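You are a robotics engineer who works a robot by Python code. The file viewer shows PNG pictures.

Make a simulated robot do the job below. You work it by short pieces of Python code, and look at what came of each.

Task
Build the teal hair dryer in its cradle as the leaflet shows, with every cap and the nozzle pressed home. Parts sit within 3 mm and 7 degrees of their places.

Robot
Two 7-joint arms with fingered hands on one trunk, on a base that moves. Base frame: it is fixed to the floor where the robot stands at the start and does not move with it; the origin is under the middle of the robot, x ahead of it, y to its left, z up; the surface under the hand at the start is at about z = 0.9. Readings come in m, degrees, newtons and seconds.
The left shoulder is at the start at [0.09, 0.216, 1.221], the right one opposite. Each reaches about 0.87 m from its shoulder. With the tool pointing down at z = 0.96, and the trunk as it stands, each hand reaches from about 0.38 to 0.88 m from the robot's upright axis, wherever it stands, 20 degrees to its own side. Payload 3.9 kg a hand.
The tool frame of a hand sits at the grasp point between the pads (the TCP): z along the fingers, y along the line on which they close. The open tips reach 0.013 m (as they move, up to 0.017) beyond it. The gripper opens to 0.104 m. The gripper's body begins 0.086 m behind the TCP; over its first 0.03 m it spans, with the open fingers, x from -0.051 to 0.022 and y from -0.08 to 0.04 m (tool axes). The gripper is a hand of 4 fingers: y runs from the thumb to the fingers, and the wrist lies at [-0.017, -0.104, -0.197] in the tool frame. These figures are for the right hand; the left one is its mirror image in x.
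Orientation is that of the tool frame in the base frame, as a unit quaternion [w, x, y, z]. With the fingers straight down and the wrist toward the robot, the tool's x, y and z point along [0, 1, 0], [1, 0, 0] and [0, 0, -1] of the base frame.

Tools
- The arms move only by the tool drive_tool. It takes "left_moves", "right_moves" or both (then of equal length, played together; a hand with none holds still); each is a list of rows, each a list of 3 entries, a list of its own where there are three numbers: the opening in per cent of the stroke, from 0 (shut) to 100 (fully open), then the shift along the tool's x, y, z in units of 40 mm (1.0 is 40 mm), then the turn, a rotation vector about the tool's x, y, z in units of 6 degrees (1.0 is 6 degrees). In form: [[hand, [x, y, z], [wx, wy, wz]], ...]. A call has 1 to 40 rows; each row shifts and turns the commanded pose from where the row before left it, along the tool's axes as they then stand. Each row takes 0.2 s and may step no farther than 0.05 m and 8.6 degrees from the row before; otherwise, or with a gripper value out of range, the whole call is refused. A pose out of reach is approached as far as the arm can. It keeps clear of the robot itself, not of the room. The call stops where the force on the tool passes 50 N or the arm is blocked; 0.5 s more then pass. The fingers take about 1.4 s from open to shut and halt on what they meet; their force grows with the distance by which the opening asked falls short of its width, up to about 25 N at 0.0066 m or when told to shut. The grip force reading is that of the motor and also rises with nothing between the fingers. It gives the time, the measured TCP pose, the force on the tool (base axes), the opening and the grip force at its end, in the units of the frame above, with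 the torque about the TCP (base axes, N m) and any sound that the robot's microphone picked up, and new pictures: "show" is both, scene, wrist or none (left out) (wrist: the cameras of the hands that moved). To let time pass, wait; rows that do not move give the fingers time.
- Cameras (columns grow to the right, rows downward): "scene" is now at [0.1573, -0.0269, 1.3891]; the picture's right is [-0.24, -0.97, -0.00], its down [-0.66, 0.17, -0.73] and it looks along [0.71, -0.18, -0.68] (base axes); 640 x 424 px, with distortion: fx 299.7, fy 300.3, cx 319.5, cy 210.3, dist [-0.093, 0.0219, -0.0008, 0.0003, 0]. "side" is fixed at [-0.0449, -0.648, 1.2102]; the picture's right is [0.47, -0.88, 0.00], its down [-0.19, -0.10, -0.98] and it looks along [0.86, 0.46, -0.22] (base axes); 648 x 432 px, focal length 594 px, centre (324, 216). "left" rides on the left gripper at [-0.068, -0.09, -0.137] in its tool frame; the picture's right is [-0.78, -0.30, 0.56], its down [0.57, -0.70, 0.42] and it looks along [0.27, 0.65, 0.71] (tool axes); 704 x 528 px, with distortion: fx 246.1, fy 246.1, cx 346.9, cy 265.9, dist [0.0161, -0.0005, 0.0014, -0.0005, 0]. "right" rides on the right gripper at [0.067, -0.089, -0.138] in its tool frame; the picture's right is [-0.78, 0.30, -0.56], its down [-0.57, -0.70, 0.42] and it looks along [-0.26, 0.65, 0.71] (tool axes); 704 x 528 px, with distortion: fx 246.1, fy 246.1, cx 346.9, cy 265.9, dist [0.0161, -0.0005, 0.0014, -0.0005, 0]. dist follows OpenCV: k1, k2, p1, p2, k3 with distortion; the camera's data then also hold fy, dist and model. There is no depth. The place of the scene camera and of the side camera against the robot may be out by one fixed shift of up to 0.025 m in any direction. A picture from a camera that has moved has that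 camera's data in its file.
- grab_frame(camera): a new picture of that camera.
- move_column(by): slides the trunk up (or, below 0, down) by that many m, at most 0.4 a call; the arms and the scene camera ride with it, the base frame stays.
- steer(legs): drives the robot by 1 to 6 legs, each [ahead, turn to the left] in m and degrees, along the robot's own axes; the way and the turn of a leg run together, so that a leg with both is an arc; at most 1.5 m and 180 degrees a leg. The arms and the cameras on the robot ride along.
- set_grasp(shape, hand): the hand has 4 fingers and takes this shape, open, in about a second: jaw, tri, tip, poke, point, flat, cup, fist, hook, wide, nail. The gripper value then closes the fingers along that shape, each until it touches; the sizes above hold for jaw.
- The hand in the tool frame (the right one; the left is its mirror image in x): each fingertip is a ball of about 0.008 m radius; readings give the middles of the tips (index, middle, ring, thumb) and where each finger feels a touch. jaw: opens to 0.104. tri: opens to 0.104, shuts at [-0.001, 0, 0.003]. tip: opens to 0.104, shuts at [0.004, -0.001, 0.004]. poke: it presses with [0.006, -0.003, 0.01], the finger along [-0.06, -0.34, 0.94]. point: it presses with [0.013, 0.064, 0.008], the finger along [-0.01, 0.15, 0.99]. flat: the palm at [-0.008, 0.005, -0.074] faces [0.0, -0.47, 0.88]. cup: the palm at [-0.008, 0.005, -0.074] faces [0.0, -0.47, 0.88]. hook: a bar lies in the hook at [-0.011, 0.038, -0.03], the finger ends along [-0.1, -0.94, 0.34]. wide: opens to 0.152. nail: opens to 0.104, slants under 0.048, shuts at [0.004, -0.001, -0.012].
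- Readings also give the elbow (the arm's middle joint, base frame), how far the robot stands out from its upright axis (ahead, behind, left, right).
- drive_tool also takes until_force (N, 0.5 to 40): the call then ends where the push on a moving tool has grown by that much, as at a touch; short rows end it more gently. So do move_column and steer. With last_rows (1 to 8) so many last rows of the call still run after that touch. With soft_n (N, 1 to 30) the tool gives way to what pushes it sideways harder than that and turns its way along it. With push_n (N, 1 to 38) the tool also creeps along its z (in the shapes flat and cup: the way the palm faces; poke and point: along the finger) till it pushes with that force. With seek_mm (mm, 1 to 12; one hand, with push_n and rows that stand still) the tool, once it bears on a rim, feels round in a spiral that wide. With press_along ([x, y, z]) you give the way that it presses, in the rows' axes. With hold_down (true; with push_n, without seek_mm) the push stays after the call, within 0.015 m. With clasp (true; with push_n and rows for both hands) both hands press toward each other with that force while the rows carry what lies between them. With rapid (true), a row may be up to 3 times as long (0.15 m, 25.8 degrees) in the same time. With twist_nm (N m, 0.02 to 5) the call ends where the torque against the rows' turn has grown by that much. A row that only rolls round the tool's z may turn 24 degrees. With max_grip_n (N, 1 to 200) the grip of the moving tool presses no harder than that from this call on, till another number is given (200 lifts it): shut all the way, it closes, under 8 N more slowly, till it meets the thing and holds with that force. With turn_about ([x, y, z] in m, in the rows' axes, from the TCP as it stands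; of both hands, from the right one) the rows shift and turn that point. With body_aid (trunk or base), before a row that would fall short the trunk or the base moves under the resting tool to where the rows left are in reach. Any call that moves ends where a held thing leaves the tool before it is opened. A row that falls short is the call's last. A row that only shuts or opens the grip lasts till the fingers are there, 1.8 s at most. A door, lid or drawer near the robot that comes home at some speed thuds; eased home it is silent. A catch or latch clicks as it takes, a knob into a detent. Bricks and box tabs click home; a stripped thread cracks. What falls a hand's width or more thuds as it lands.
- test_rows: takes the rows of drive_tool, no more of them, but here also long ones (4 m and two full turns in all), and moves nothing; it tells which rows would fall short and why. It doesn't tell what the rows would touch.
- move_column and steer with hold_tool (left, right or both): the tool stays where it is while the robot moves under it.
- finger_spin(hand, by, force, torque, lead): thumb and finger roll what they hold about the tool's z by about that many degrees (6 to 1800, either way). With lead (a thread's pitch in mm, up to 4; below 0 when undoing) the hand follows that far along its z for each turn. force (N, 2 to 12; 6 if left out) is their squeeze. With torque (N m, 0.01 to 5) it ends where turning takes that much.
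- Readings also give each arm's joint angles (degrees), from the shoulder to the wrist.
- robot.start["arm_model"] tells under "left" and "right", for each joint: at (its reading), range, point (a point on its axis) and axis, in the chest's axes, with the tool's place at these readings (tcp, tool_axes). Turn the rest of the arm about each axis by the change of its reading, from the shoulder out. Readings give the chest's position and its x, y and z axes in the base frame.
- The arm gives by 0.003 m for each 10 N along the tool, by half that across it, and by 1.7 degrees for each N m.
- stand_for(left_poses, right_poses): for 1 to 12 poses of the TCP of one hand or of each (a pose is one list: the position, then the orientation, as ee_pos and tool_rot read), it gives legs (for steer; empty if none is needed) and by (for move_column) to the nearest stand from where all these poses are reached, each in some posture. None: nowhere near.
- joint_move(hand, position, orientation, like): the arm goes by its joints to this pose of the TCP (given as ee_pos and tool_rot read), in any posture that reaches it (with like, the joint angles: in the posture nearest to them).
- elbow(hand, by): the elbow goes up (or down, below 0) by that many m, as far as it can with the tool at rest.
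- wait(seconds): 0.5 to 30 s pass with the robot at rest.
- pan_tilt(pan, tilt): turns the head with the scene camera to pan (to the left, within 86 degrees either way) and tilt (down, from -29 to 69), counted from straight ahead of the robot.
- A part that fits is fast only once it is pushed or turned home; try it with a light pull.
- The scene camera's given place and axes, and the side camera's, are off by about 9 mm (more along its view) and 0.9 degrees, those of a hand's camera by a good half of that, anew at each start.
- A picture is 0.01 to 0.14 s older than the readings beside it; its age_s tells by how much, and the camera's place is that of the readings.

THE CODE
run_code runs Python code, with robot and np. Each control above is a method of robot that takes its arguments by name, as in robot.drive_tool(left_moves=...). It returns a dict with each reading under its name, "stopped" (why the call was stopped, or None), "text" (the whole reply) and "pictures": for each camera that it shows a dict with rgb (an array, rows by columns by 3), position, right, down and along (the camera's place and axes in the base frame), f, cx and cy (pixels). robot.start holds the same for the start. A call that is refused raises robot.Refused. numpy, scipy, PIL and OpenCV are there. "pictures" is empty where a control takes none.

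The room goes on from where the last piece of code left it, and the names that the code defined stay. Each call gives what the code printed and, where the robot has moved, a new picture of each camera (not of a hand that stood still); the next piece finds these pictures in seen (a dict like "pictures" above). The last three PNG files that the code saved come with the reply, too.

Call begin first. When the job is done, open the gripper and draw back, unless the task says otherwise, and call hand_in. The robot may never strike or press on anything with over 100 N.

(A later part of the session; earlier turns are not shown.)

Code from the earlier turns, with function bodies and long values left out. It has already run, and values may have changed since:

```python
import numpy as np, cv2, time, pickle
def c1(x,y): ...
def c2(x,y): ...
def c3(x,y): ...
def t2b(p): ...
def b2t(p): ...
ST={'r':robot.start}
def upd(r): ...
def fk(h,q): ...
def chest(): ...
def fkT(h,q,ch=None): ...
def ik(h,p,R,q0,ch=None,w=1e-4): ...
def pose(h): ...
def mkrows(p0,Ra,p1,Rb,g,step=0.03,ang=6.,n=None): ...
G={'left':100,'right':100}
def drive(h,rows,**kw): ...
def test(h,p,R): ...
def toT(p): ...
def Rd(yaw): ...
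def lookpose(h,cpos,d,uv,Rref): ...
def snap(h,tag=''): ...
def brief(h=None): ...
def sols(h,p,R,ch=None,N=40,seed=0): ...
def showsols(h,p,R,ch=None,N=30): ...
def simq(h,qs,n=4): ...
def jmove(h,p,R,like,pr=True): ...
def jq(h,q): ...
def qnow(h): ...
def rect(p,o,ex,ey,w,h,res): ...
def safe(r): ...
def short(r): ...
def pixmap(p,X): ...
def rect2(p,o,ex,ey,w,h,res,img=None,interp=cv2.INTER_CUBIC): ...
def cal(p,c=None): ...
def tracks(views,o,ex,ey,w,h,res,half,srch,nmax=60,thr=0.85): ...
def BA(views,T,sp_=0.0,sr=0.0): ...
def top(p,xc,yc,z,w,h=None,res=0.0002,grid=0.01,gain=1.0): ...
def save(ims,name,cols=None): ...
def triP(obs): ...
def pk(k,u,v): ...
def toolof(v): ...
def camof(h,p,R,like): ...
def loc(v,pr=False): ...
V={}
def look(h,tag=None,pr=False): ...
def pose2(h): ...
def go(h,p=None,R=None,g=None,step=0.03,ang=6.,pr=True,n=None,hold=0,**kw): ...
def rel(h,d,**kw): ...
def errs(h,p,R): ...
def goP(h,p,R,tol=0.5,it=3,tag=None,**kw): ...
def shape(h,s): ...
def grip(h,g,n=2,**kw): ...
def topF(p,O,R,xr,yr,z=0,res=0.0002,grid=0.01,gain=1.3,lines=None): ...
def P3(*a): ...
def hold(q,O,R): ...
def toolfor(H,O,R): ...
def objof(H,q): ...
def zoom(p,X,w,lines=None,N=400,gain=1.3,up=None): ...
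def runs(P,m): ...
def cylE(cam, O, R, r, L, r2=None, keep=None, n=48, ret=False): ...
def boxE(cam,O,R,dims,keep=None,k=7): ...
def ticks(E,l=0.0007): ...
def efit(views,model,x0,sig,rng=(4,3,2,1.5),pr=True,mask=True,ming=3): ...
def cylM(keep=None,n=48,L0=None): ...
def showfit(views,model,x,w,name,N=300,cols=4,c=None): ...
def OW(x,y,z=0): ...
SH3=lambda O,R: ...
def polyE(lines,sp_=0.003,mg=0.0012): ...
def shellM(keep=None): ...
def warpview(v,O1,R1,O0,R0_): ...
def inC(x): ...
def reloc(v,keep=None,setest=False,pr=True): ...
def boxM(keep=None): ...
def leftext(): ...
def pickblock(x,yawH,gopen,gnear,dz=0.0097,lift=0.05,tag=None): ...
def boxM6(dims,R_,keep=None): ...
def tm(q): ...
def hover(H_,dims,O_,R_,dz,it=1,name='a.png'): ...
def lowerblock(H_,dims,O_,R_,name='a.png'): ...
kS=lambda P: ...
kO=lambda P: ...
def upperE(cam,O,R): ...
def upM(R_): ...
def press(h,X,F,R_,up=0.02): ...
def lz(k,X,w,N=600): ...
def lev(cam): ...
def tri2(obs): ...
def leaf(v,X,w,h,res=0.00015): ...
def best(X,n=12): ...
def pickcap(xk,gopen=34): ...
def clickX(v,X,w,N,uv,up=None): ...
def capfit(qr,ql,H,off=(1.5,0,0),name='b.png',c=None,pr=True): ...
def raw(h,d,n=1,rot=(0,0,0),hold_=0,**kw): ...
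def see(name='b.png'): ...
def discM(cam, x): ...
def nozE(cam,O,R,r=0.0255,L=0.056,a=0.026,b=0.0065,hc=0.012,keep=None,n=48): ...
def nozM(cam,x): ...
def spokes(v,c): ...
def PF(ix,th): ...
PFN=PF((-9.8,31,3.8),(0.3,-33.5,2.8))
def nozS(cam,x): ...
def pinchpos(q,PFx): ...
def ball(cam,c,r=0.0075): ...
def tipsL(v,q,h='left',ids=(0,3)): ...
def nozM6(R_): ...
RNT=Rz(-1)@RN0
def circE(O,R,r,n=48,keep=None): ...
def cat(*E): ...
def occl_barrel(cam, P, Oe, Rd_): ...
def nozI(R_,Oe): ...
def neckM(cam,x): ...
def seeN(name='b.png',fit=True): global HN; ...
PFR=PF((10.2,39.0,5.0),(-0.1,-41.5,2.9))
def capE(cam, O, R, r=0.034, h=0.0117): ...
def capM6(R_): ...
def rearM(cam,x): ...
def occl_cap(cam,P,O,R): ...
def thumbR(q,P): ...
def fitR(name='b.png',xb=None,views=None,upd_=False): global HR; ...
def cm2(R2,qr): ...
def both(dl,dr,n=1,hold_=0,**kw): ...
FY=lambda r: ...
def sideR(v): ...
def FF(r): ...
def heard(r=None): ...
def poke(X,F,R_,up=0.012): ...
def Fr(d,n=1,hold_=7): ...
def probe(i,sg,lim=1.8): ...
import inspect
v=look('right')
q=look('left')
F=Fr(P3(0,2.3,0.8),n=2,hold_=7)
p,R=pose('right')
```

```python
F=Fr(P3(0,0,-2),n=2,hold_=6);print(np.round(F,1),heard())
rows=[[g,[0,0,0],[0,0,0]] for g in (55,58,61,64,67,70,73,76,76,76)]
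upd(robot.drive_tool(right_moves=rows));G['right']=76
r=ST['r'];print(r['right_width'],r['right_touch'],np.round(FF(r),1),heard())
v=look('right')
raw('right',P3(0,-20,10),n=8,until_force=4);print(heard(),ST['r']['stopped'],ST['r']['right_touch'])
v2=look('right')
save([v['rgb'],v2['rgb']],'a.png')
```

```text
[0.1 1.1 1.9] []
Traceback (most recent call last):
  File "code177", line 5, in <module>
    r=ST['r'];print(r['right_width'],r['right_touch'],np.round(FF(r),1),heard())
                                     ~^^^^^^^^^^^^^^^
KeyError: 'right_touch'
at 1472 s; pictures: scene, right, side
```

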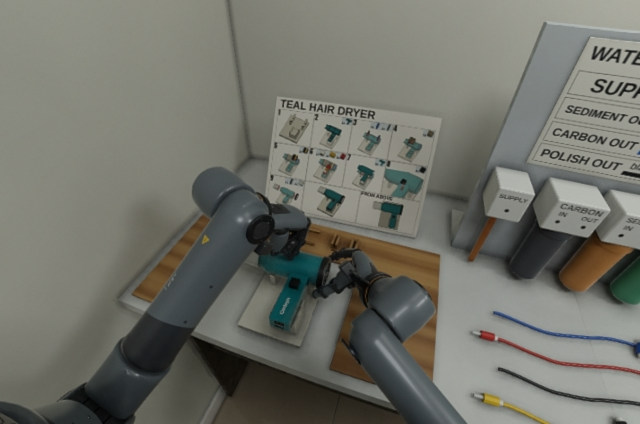

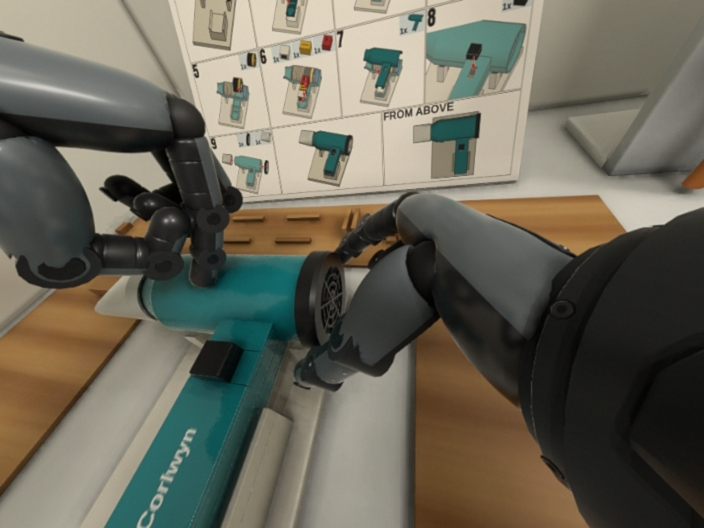

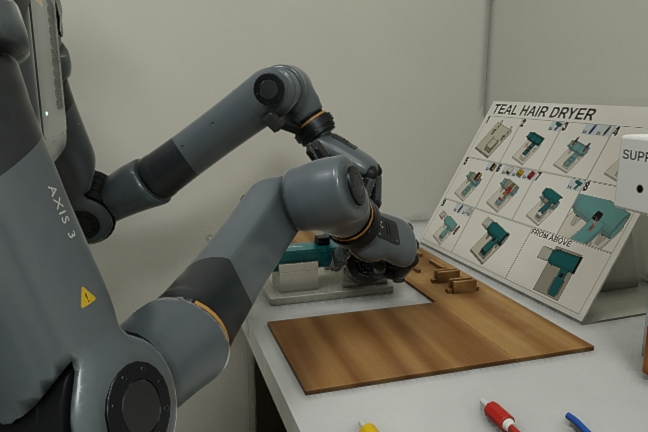

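```python
r=ST['r'];print(r['right_width'],np.round(FF(r),1),heard())
raw('right',P3(0,-25,10),n=8,until_force=4);print(heard(),ST['r']['stopped'],ST['r'].get('right_touch'))
raw('right',P3(0,-25,15),n=5);print(heard(),ST['r']['stopped'],ST['r'].get('right_touch'))
v2=look('right');q=look('left')
save([v2['rgb'],q['rgb']],'a.png')
```

```text
0.0815 [[ 0.5 -0.7 11.5]
 [ 0.1 -0.5 -0.1]] []
[] None None
[] None None
at 1476 s; pictures: scene, right, side, a.png
```

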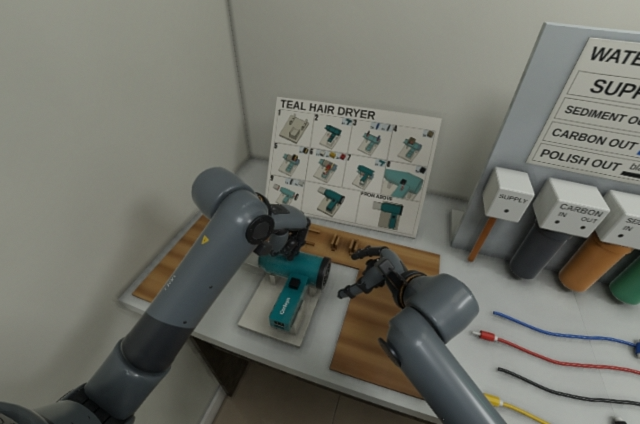

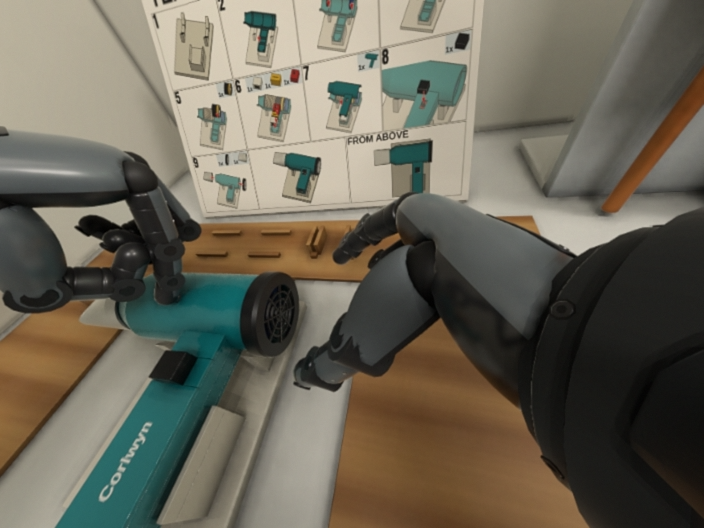

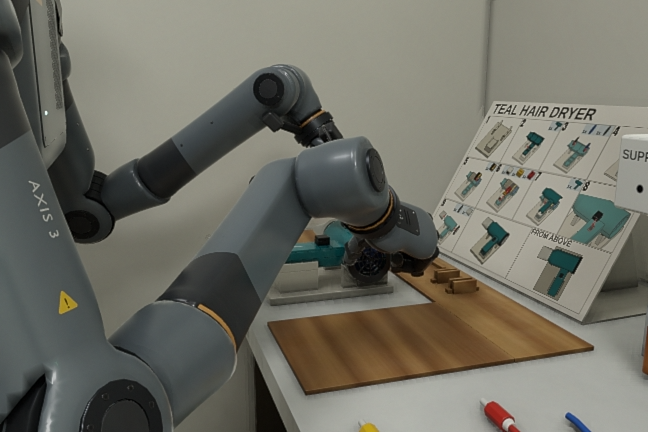

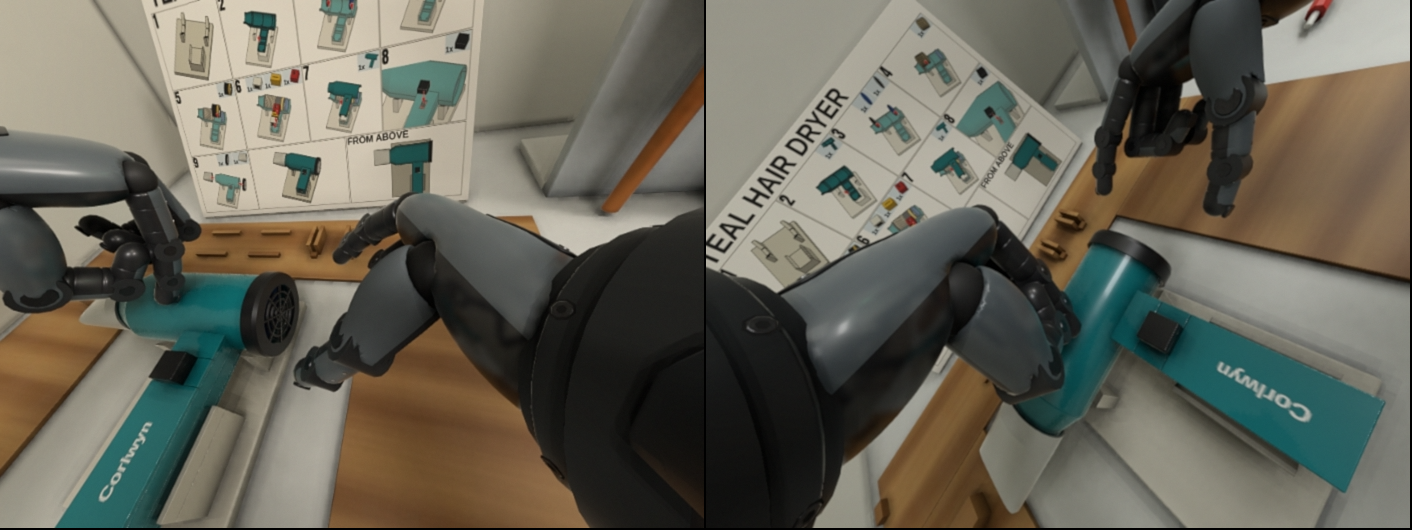

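```python
raw('left',P3(0,0,25),n=8);print(heard(),np.round(FF(ST['r']),1))
raw('left',P3(0,0,15),n=3)
q,v=poke(P3(659.6,275.8,980.8),13,Rd(-30))
q2=look('left');v2=look('right')
save([v['rgb'],q['rgb'],v2['rgb'],q2['rgb']],'a.png',2)
```

```text
[] [[ 0.5  0.6 -0.2]
 [-0.3  1.  -0.5]]
left at [ 659.2  284.2 1005.8] err [ 0.4 -0.4 -0.5] [ 0.04 -0.11  0.24] it 1 n 142 F [-0.2  0.2 -0.2] w 0.0 elb [0.3  0.44 1.01]
press [] [] True [0.2 1.1 3.1] [0.  0.3 0. ] [[-0.0108, 0.0038, 0.0101], None, None, None]
tip z 981.2
[]
at 1487 s; pictures: scene, left, side, a.png
```

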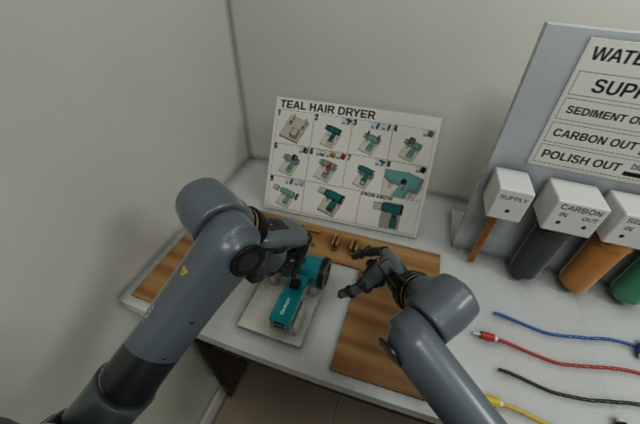

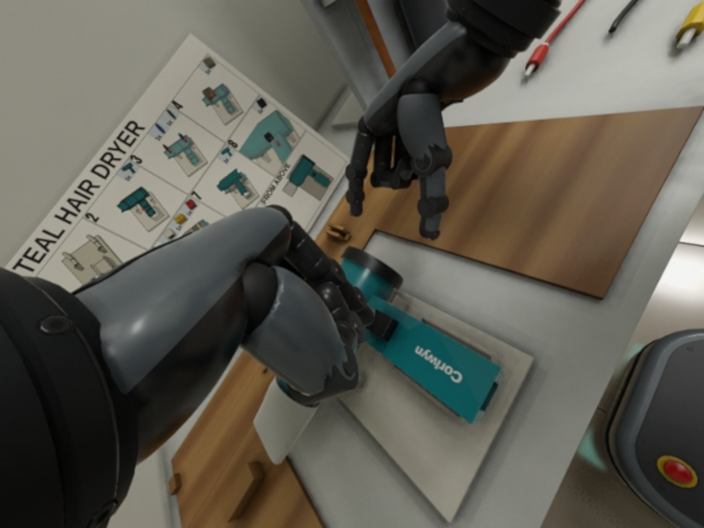

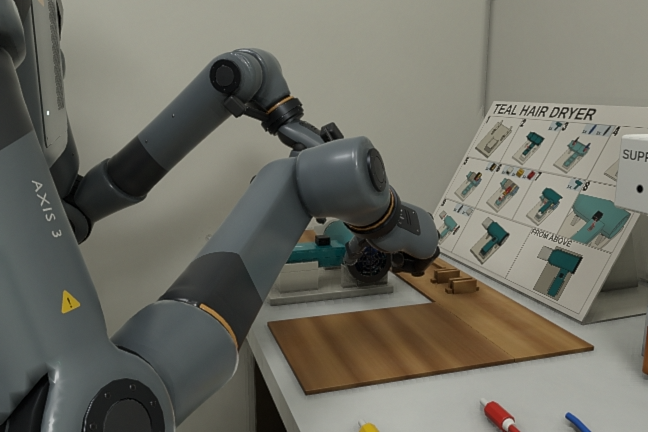

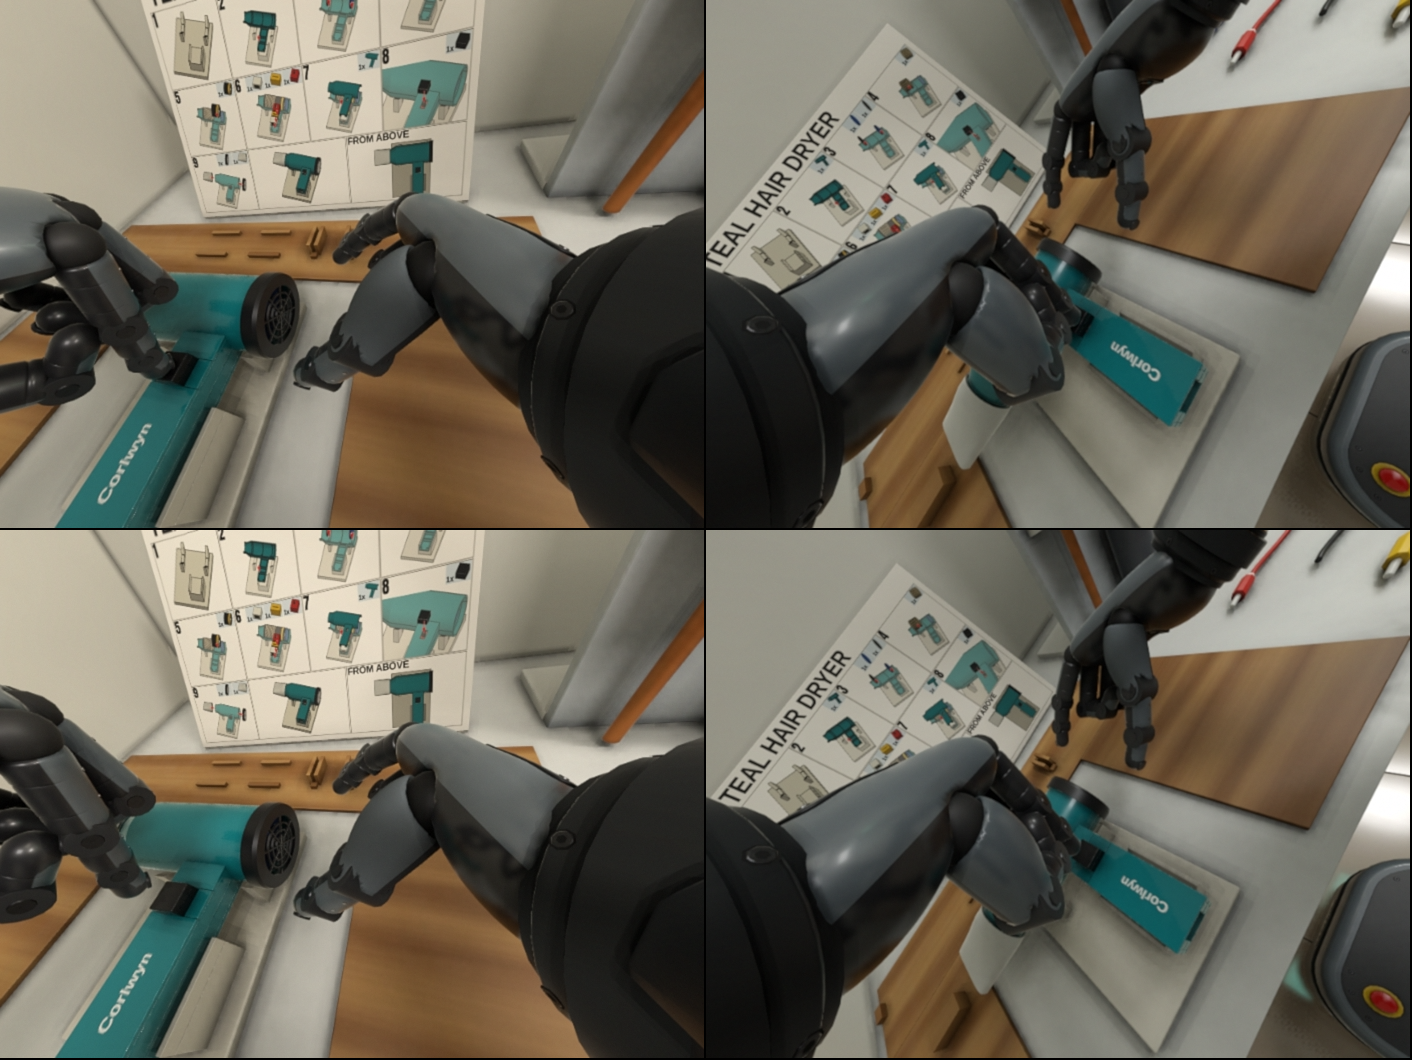

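```python
raw('left',P3(0,0,30),n=4)
q=V['s_nozgrip'];print(np.round(q['tp']*1000,1),np.round(q['tR'],2), np.round(pinchpos(q,PFN),1))
go('right',np.array([0.73,0.10,1.04]),pose('right')[1],step=0.015)
go('left',np.array([0.70,0.39,1.06]),Rd(-30),step=0.015)
print(leftext())
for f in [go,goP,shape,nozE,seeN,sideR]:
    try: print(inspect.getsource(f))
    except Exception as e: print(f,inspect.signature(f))
```

```text
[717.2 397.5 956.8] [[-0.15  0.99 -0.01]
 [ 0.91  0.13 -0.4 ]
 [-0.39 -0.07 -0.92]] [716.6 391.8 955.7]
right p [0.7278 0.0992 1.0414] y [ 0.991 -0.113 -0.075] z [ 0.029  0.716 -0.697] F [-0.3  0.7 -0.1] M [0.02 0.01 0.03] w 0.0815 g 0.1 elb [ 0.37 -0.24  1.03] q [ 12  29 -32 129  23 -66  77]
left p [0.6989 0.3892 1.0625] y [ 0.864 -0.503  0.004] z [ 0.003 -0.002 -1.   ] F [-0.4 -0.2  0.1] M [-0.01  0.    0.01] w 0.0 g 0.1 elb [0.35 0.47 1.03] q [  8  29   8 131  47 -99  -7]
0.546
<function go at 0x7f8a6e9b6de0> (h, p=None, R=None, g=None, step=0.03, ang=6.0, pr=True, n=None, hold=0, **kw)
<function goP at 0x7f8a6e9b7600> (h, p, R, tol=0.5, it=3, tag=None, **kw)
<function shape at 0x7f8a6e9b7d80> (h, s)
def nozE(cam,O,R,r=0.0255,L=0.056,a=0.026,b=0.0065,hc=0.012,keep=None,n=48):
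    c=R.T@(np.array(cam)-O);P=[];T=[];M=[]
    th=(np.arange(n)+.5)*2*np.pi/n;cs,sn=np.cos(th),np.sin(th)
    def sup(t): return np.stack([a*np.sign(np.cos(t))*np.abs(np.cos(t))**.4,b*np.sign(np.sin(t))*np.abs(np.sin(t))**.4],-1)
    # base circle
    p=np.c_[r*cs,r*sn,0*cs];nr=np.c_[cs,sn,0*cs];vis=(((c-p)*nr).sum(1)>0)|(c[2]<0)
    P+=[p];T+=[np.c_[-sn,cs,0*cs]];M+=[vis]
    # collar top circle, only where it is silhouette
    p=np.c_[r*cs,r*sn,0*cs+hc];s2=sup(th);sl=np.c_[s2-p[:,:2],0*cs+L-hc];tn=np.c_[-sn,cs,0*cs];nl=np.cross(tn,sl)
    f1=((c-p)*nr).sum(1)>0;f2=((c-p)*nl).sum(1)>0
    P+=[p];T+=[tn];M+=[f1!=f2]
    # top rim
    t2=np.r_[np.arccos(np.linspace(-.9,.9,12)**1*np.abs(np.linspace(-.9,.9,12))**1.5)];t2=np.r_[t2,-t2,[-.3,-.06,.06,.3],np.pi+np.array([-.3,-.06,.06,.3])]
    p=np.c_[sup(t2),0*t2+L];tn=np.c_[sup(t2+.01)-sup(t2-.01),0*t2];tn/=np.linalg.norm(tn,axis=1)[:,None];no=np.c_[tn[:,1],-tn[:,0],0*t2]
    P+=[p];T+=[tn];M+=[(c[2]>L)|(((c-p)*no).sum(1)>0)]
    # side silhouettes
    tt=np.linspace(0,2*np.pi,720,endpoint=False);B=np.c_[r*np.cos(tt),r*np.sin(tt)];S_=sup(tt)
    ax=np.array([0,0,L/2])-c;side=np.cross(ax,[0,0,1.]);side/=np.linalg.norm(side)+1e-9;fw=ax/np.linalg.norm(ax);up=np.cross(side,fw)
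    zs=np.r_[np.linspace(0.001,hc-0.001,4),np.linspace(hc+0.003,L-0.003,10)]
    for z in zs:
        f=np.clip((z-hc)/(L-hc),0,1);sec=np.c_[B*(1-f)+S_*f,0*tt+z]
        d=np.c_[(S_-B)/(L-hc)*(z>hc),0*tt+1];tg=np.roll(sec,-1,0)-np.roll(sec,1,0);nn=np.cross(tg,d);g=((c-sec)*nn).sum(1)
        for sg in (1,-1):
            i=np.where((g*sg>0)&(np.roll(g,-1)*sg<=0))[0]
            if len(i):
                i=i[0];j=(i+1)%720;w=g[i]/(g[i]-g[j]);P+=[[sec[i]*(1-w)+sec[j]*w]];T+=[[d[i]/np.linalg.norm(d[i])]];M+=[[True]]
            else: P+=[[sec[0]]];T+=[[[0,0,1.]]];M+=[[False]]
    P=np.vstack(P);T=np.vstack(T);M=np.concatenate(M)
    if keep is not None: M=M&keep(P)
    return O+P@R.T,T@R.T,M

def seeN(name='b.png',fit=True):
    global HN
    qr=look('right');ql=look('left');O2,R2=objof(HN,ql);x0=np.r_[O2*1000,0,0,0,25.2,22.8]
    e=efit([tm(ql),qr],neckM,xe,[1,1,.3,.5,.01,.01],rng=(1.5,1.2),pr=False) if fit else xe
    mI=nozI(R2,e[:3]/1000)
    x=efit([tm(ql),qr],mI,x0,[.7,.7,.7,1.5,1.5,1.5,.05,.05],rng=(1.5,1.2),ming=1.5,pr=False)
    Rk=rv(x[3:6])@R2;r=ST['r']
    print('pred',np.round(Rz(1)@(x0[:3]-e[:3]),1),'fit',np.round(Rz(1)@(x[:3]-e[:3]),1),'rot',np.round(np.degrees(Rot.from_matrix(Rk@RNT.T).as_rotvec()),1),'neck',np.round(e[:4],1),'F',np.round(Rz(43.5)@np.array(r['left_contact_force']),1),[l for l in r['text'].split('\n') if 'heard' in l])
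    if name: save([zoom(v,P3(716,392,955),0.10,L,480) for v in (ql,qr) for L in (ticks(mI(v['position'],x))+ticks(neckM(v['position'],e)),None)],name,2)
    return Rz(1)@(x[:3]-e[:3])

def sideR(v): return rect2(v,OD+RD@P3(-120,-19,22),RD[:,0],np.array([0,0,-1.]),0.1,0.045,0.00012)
at 1493 s; pictures: scene, right, left, side
```

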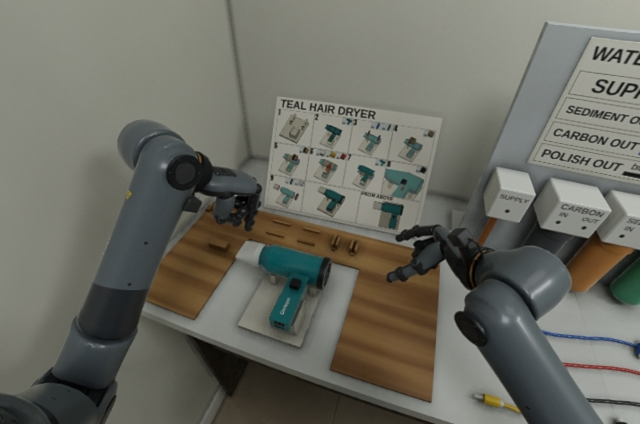

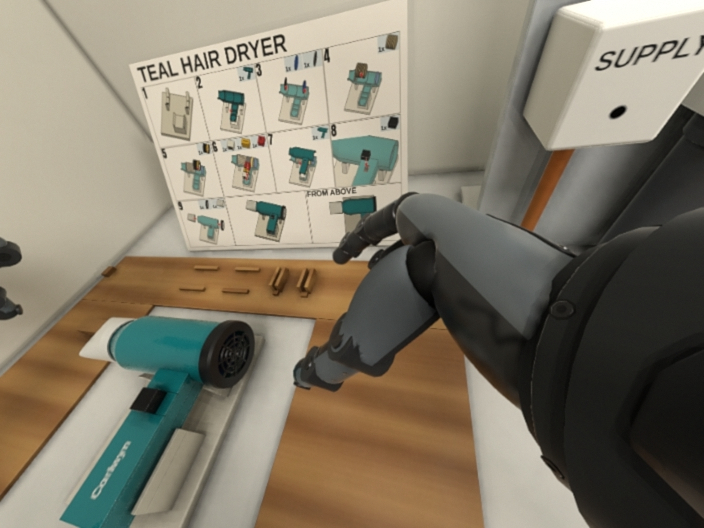

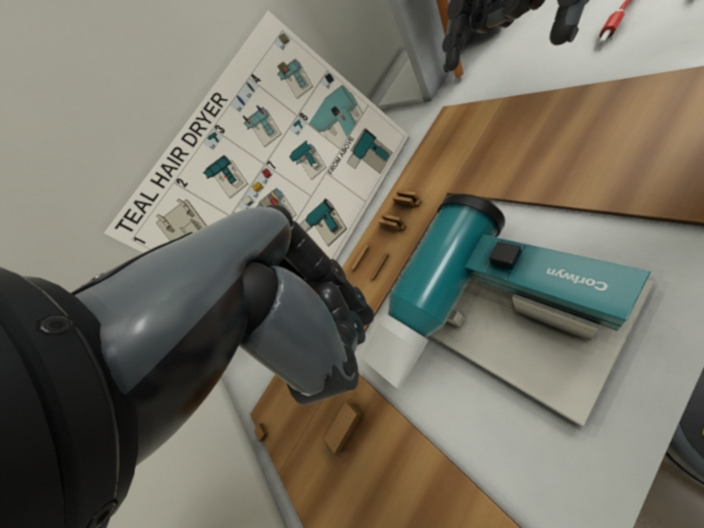

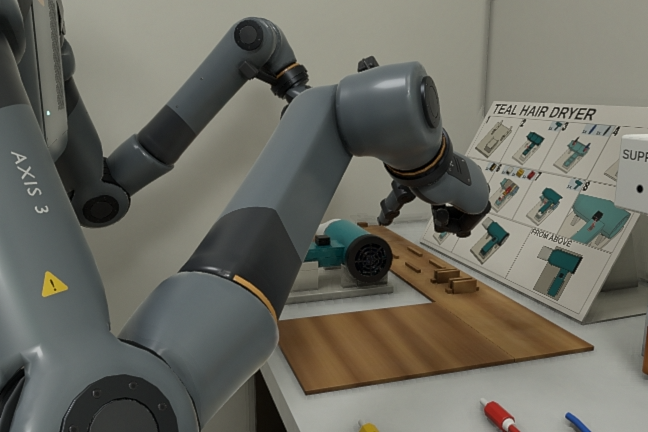

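```python
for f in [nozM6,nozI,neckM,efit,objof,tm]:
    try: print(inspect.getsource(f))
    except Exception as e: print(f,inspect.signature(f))
print(np.round(RNT,3))
qa=look('left');va=look('right')
shape('left','tip');G['left']=100
qn=V['s_nozgrip']
print(test('left',qn['tp']+P3(0,15,60),qn['tR']) if True else '')
```

```text
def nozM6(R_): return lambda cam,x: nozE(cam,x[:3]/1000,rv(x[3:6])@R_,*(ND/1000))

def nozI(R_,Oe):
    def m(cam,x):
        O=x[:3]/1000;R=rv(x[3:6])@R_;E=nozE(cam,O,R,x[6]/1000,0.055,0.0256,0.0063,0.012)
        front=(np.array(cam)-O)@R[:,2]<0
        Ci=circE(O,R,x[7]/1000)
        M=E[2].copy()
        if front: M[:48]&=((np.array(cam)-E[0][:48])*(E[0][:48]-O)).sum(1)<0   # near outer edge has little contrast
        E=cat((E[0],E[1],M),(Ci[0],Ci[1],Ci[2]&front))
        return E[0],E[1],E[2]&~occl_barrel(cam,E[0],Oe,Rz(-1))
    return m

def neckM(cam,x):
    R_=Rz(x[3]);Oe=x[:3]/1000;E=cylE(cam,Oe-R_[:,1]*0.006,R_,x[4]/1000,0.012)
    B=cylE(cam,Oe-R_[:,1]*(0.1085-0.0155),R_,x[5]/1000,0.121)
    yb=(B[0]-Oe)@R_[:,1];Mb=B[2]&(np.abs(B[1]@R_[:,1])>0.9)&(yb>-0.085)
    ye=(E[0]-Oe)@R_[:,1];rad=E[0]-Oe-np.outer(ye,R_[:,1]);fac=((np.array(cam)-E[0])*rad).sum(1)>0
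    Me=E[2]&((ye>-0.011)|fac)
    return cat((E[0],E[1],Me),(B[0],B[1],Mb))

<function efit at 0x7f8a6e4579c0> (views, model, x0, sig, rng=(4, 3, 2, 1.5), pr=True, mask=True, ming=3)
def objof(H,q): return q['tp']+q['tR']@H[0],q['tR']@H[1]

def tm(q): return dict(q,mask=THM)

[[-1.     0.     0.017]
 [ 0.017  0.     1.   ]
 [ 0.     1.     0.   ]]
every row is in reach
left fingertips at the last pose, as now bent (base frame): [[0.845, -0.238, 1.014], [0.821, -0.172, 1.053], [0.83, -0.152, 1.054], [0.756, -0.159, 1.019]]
at 1494 s; pictures: scene, left, side
```

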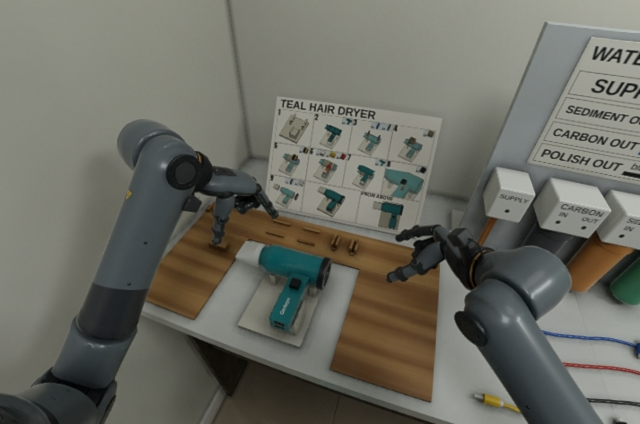

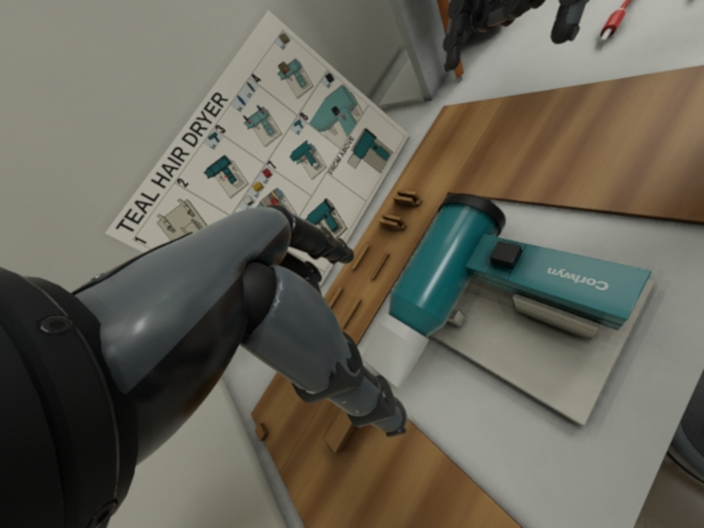

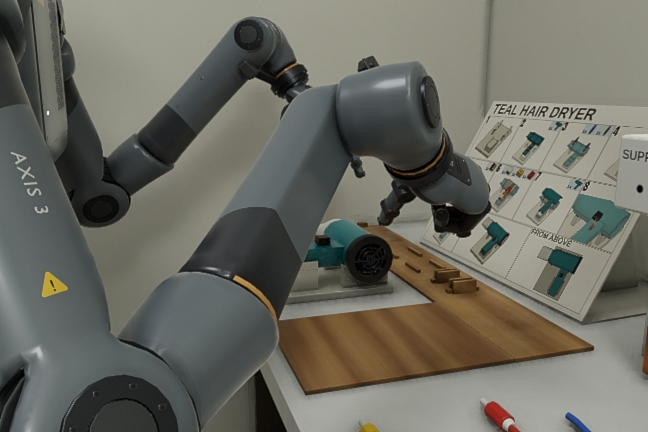

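```python
grip('left',72)
go('left',qn['tp']+P3(0,8,95),qn['tR'],step=0.012,ang=4);print(leftext())
qb=look('left')
go('left',qn['tp']+P3(0,8,55),qn['tR'],step=0.012,ang=4);print(leftext())
qc=look('left');vc=look('right')
x0=np.r_[716.0,372.9,955.2,0,0,0]
views=[qa,qb,qc]
mN=nozM6(RNT)
x=efit([tm(v) for v in views],mN,x0,[2,2,2,4,6,4],rng=(3,2,1.5,1.2),ming=1.5)
print(np.round(x,1))
save([zoom(v,P3(716,395,955),0.11,L,460) for L in ('m',None) for v in views for L in [ticks(mN(v['position'],x)) if L else None]],'a.png',3)
```

```text
left p [0.6986 0.3888 1.0625] y [ 0.864 -0.503  0.004] z [ 0.004 -0.001 -1.   ] F [-0.2  0.2 -0.7] M [-0.01 -0.01  0.03] w 0.0763 g 0.0 elb [0.35 0.47 1.03] q [  8  29   8 131  47 -99  -7]
  tips [[-11, 44, 6], [10, -3, -46], [30, -7, -54], [0, -46, 4]]
left p [0.7174 0.4066 1.0508] y [ 0.989  0.129 -0.071] z [-0.014 -0.399 -0.917] F [ 0.4 -0.6  0.2] M [-0.06  0.01  0.04] w 0.0756 g 0.1 elb [0.35 0.43 1.01] q [  8  19  14 127  36 -99  25]
0.533
left p [0.7166 0.4049 1.0111] y [ 0.989  0.129 -0.07 ] z [-0.012 -0.4   -0.916] F [ 0.6  0.1 -0.6] M [-0.01 -0.03 -0.01] w 0.0756 g 0.0 elb [0.33 0.42 1.  ] q [  4  17  12 125  34 -93  22]
0.529
fit [716.78 372.41 953.23   0.73   4.14   0.34] n [46, 40, 33] res 0.19
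[716.8 372.4 953.2   0.7   4.1   0.3]
at 1501 s; pictures: scene, left, side, a.png
```

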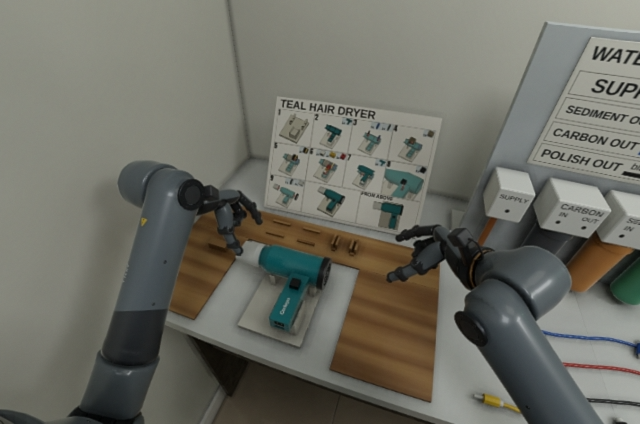

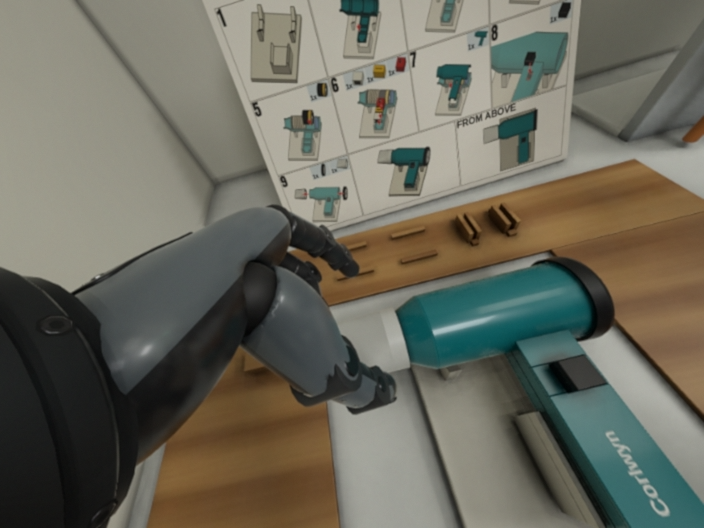

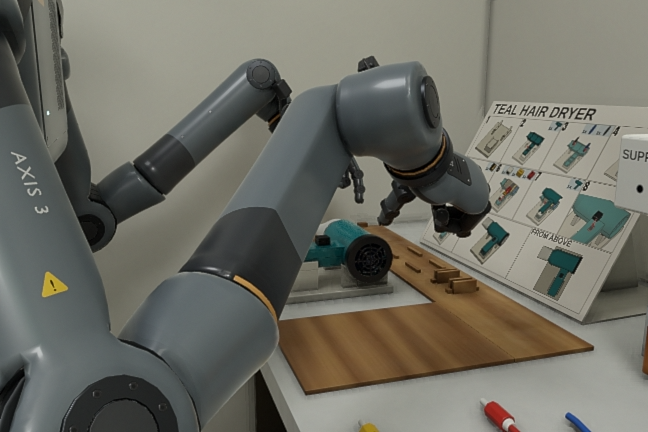

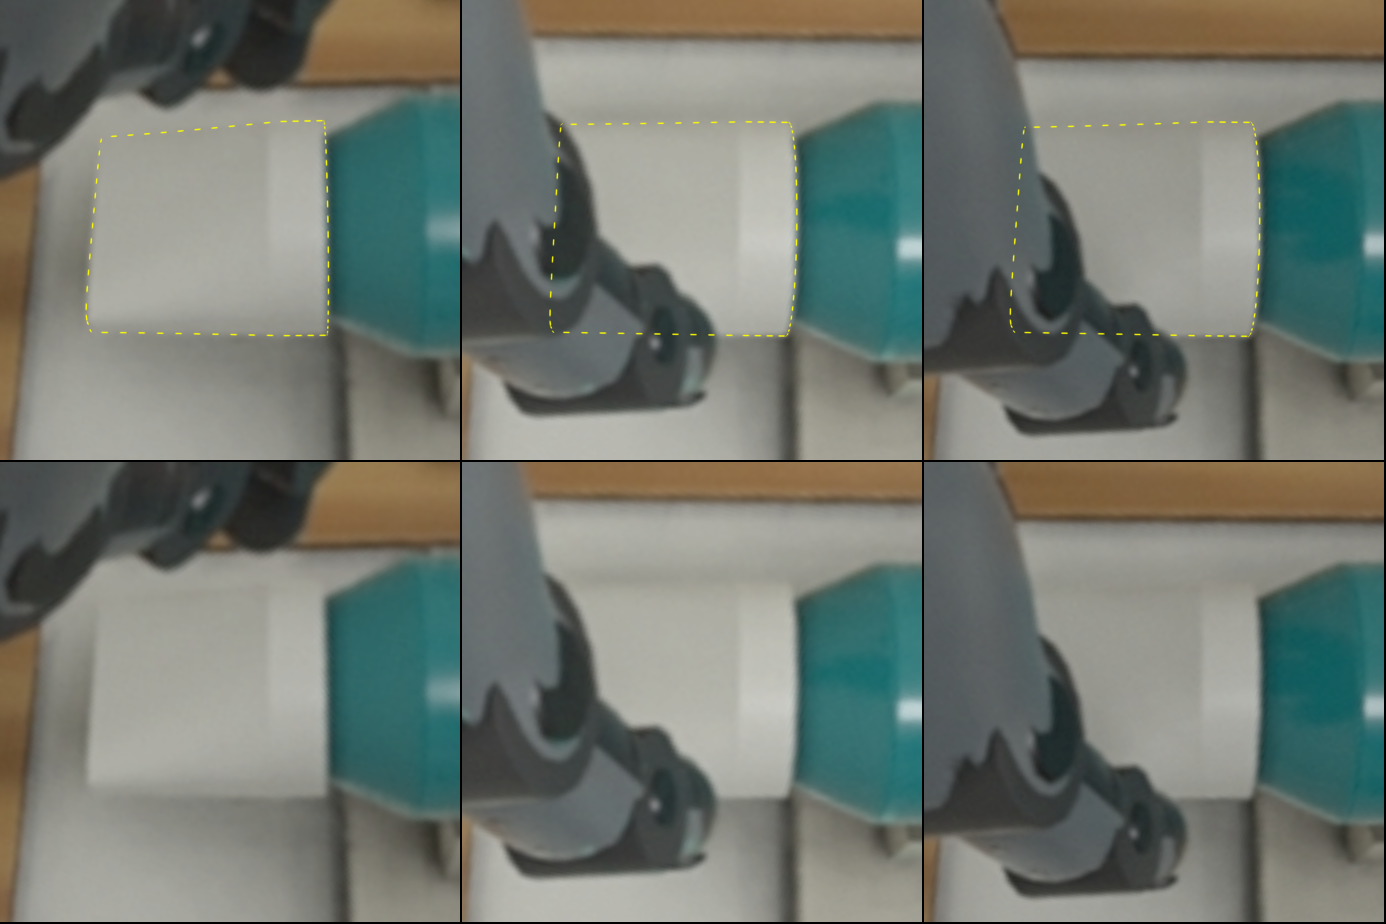

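```python
go('left',qn['tp']+P3(0,0,20),qn['tR'],step=0.008,pr=False)
goP('left',qn['tp']+P3(0,0,-1.5),qn['tR'],it=2,step=0.005)
qd=look('left')
grip('left',0,max_grip_n=10)
def Fl(d,n=1,hold_=6):
    p,R=pose('left');s=R.T@np.array(d,float)/n/0.04
    upd(robot.drive_tool(left_moves=[[0,list(map(float,s)),[0,0,0]]]*n+[[0,[0,0,0],[0,0,0]]]*hold_));r=ST['r']
    p,R=pose('left');F=FF(r)[0]
    print(np.round(F,1),np.round((p+R@PFN[0])*1000,1),r['left_width'],heard())
    return F
F=Fl(P3(0,0,0))
qe=look('left');ve=look('right')
save([qd['rgb'],qe['rgb']],'a.png')
```

```text
left at [716.5 397.7 955.2] err [ 0.7 -0.1  0.1] [-0.09 -0.14 -0.06] it 1 n 107 F [-0.9 -0.5  0.4] w 0.0756 elb [0.3 0.4 1. ]
left p [0.7172 0.3977 0.9547] y [ 0.989  0.13  -0.072] z [-0.014 -0.399 -0.917] F [ 0.1 -1.  -1.2] M [0.01 0.01 0.09] w 0.0435 g 10.6 elb [0.3 0.4 1. ] q [ -1  14   9 121  31 -85  18]
  >> None ['left_touch: [[-0.0087, 0.0226, 0.0034], -, -, [-0.0014, -0.0257, 0.0017]]']
  tips [[-9, 28, 4], [11, -3, -54], [30, -7, -61], [1, -32, 3]]
[ 0.9 -0.4 -0.6] [716.6 392.  953.5] 0.0439 []
at 1509 s; pictures: scene, left, side, a.png
```

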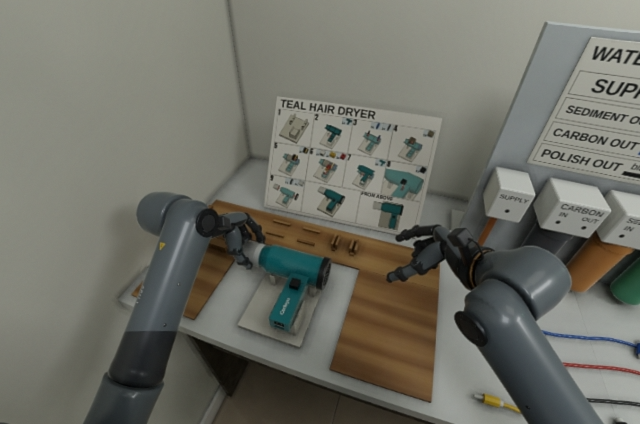

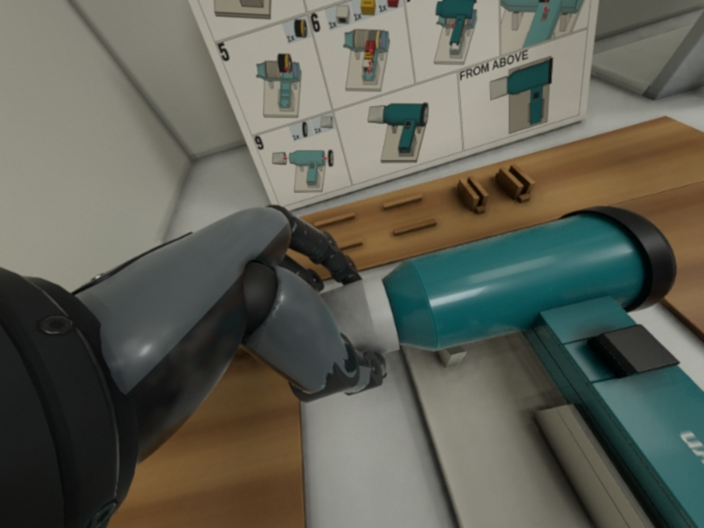

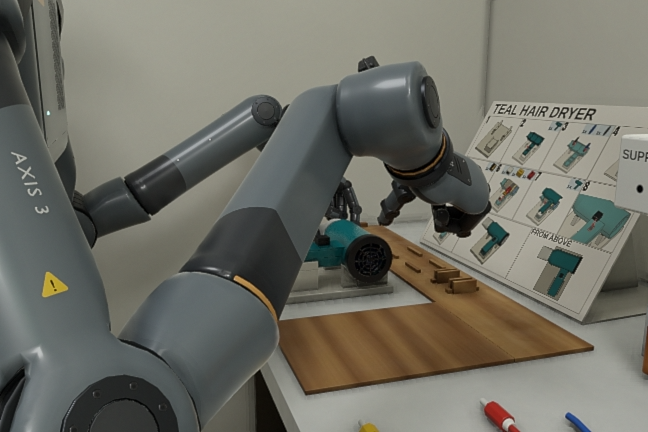

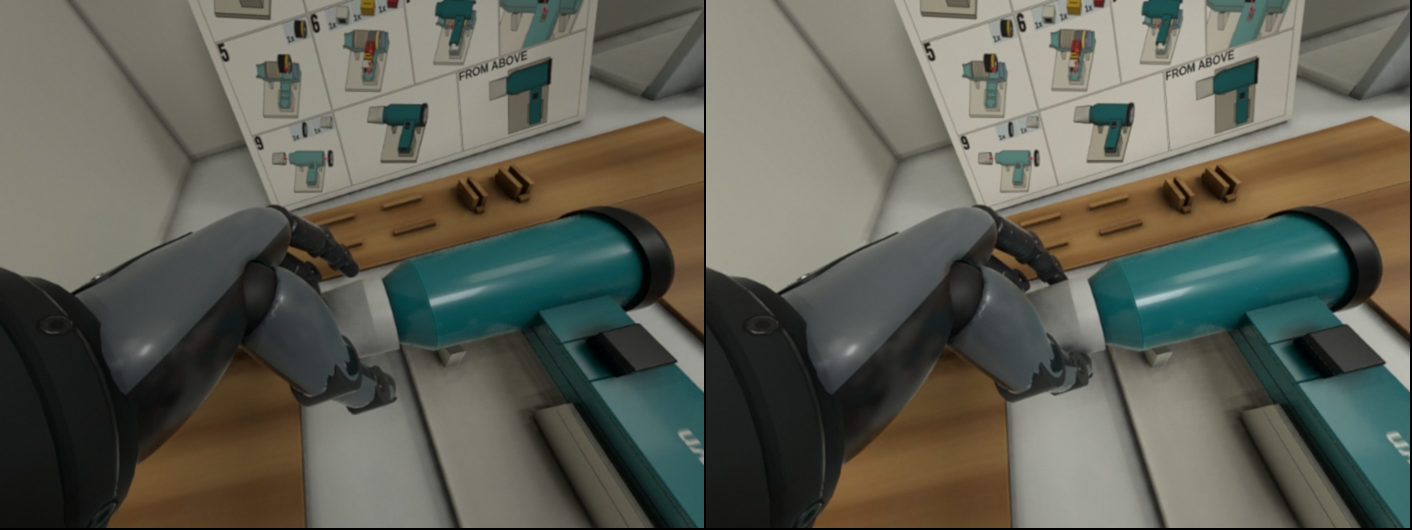

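```python
n=0
for i in range(7):
    F=Fl(P3(0,1,0));n+=1
    if F[1]<-2.5 or heard(): break
qf=look('left');vf=look('right')
save([zoom(v,P3(716,372,955),0.09,None,460) for v in (qe,qf)]+[zoom(v,P3(716,236,955),0.10,None,460) for v in (ve,vf)],'a.png',2)
print(n)
```

```text
[-0.6  0.5 -0.1] [716.3 392.2 952.9] 0.0442 []
[ 0.2 -2.7  1.1] [715.6 392.1 952.5] 0.0443 []
2
at 1512 s; pictures: scene, side, a.png
```

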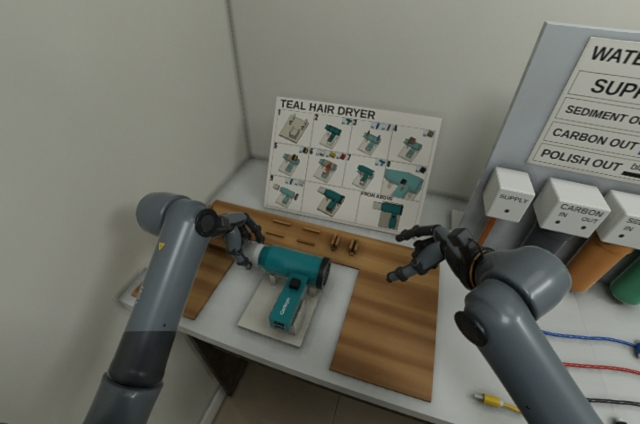

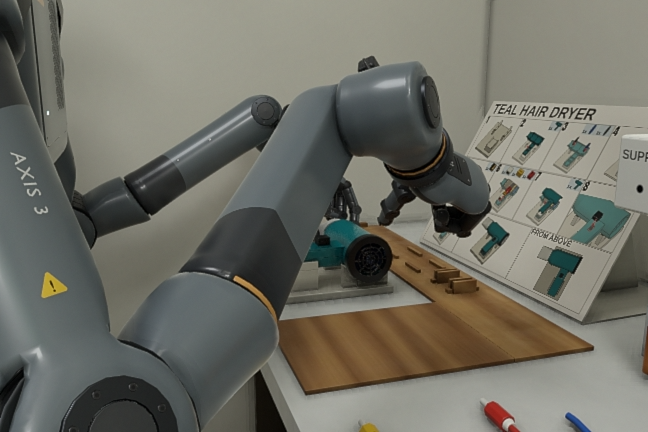

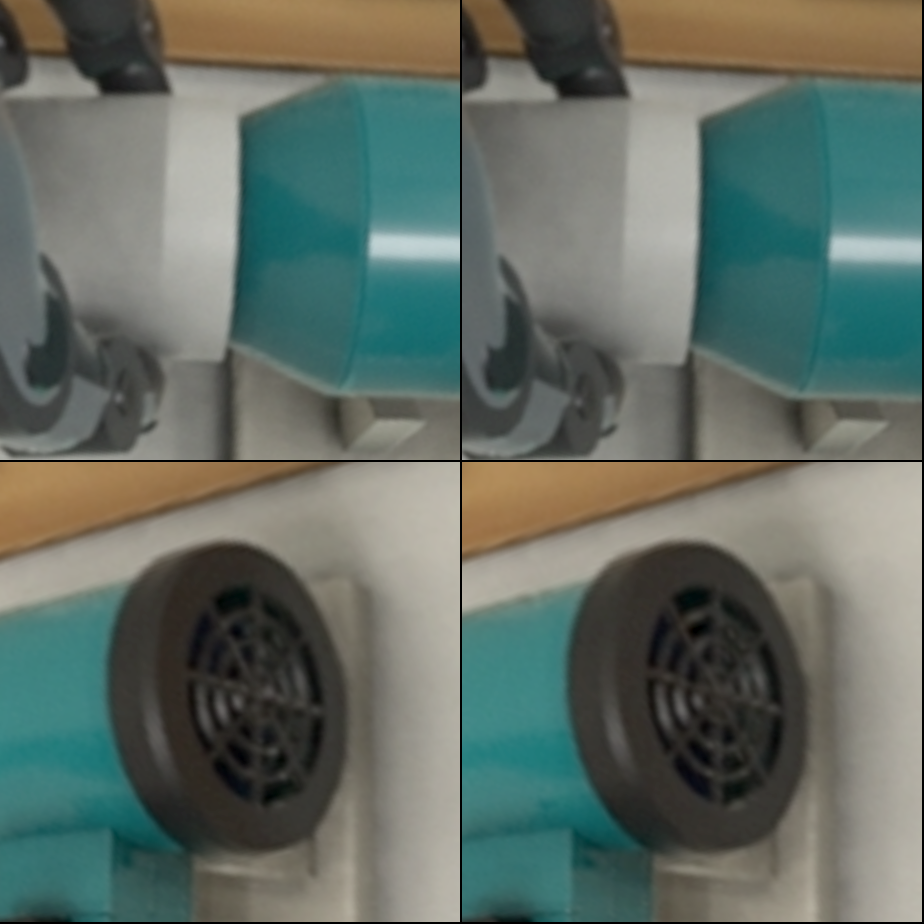

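```python
F=Fl(P3(0,1,0),hold_=8)
qg=look('left')
F=Fl(P3(0,-2.5,0),n=2,hold_=8)
rows=[[g,[0,0,0],[0,0,0]] for g in (38,41,44,47,50,54,58,62,68,72,72)]
upd(robot.drive_tool(left_moves=rows));G['left']=72
print(ST['r']['left_width'],ST['r'].get('left_touch'),np.round(FF(ST['r'])[0],1),heard())
raw('left',P3(0,5,40),n=10,until_force=4);print(ST['r']['stopped'],heard())
raw('left',P3(0,5,50),n=6)
qh=look('left')
save([zoom(v,P3(716,372,955),0.09,None,460) for v in (qe,qg,qh)],'a.png',3)
```

```text
[ 0.6 -2.7 -0.1] [715.9 393.  952.6] 0.0443 []
[-0.1  0.1 -0.4] [716.3 392.  952.8] 0.0443 []
0.0746 None [-0.5  0.4 -0.2] []
None []
at 1523 s; pictures: scene, left, side, a.png
```

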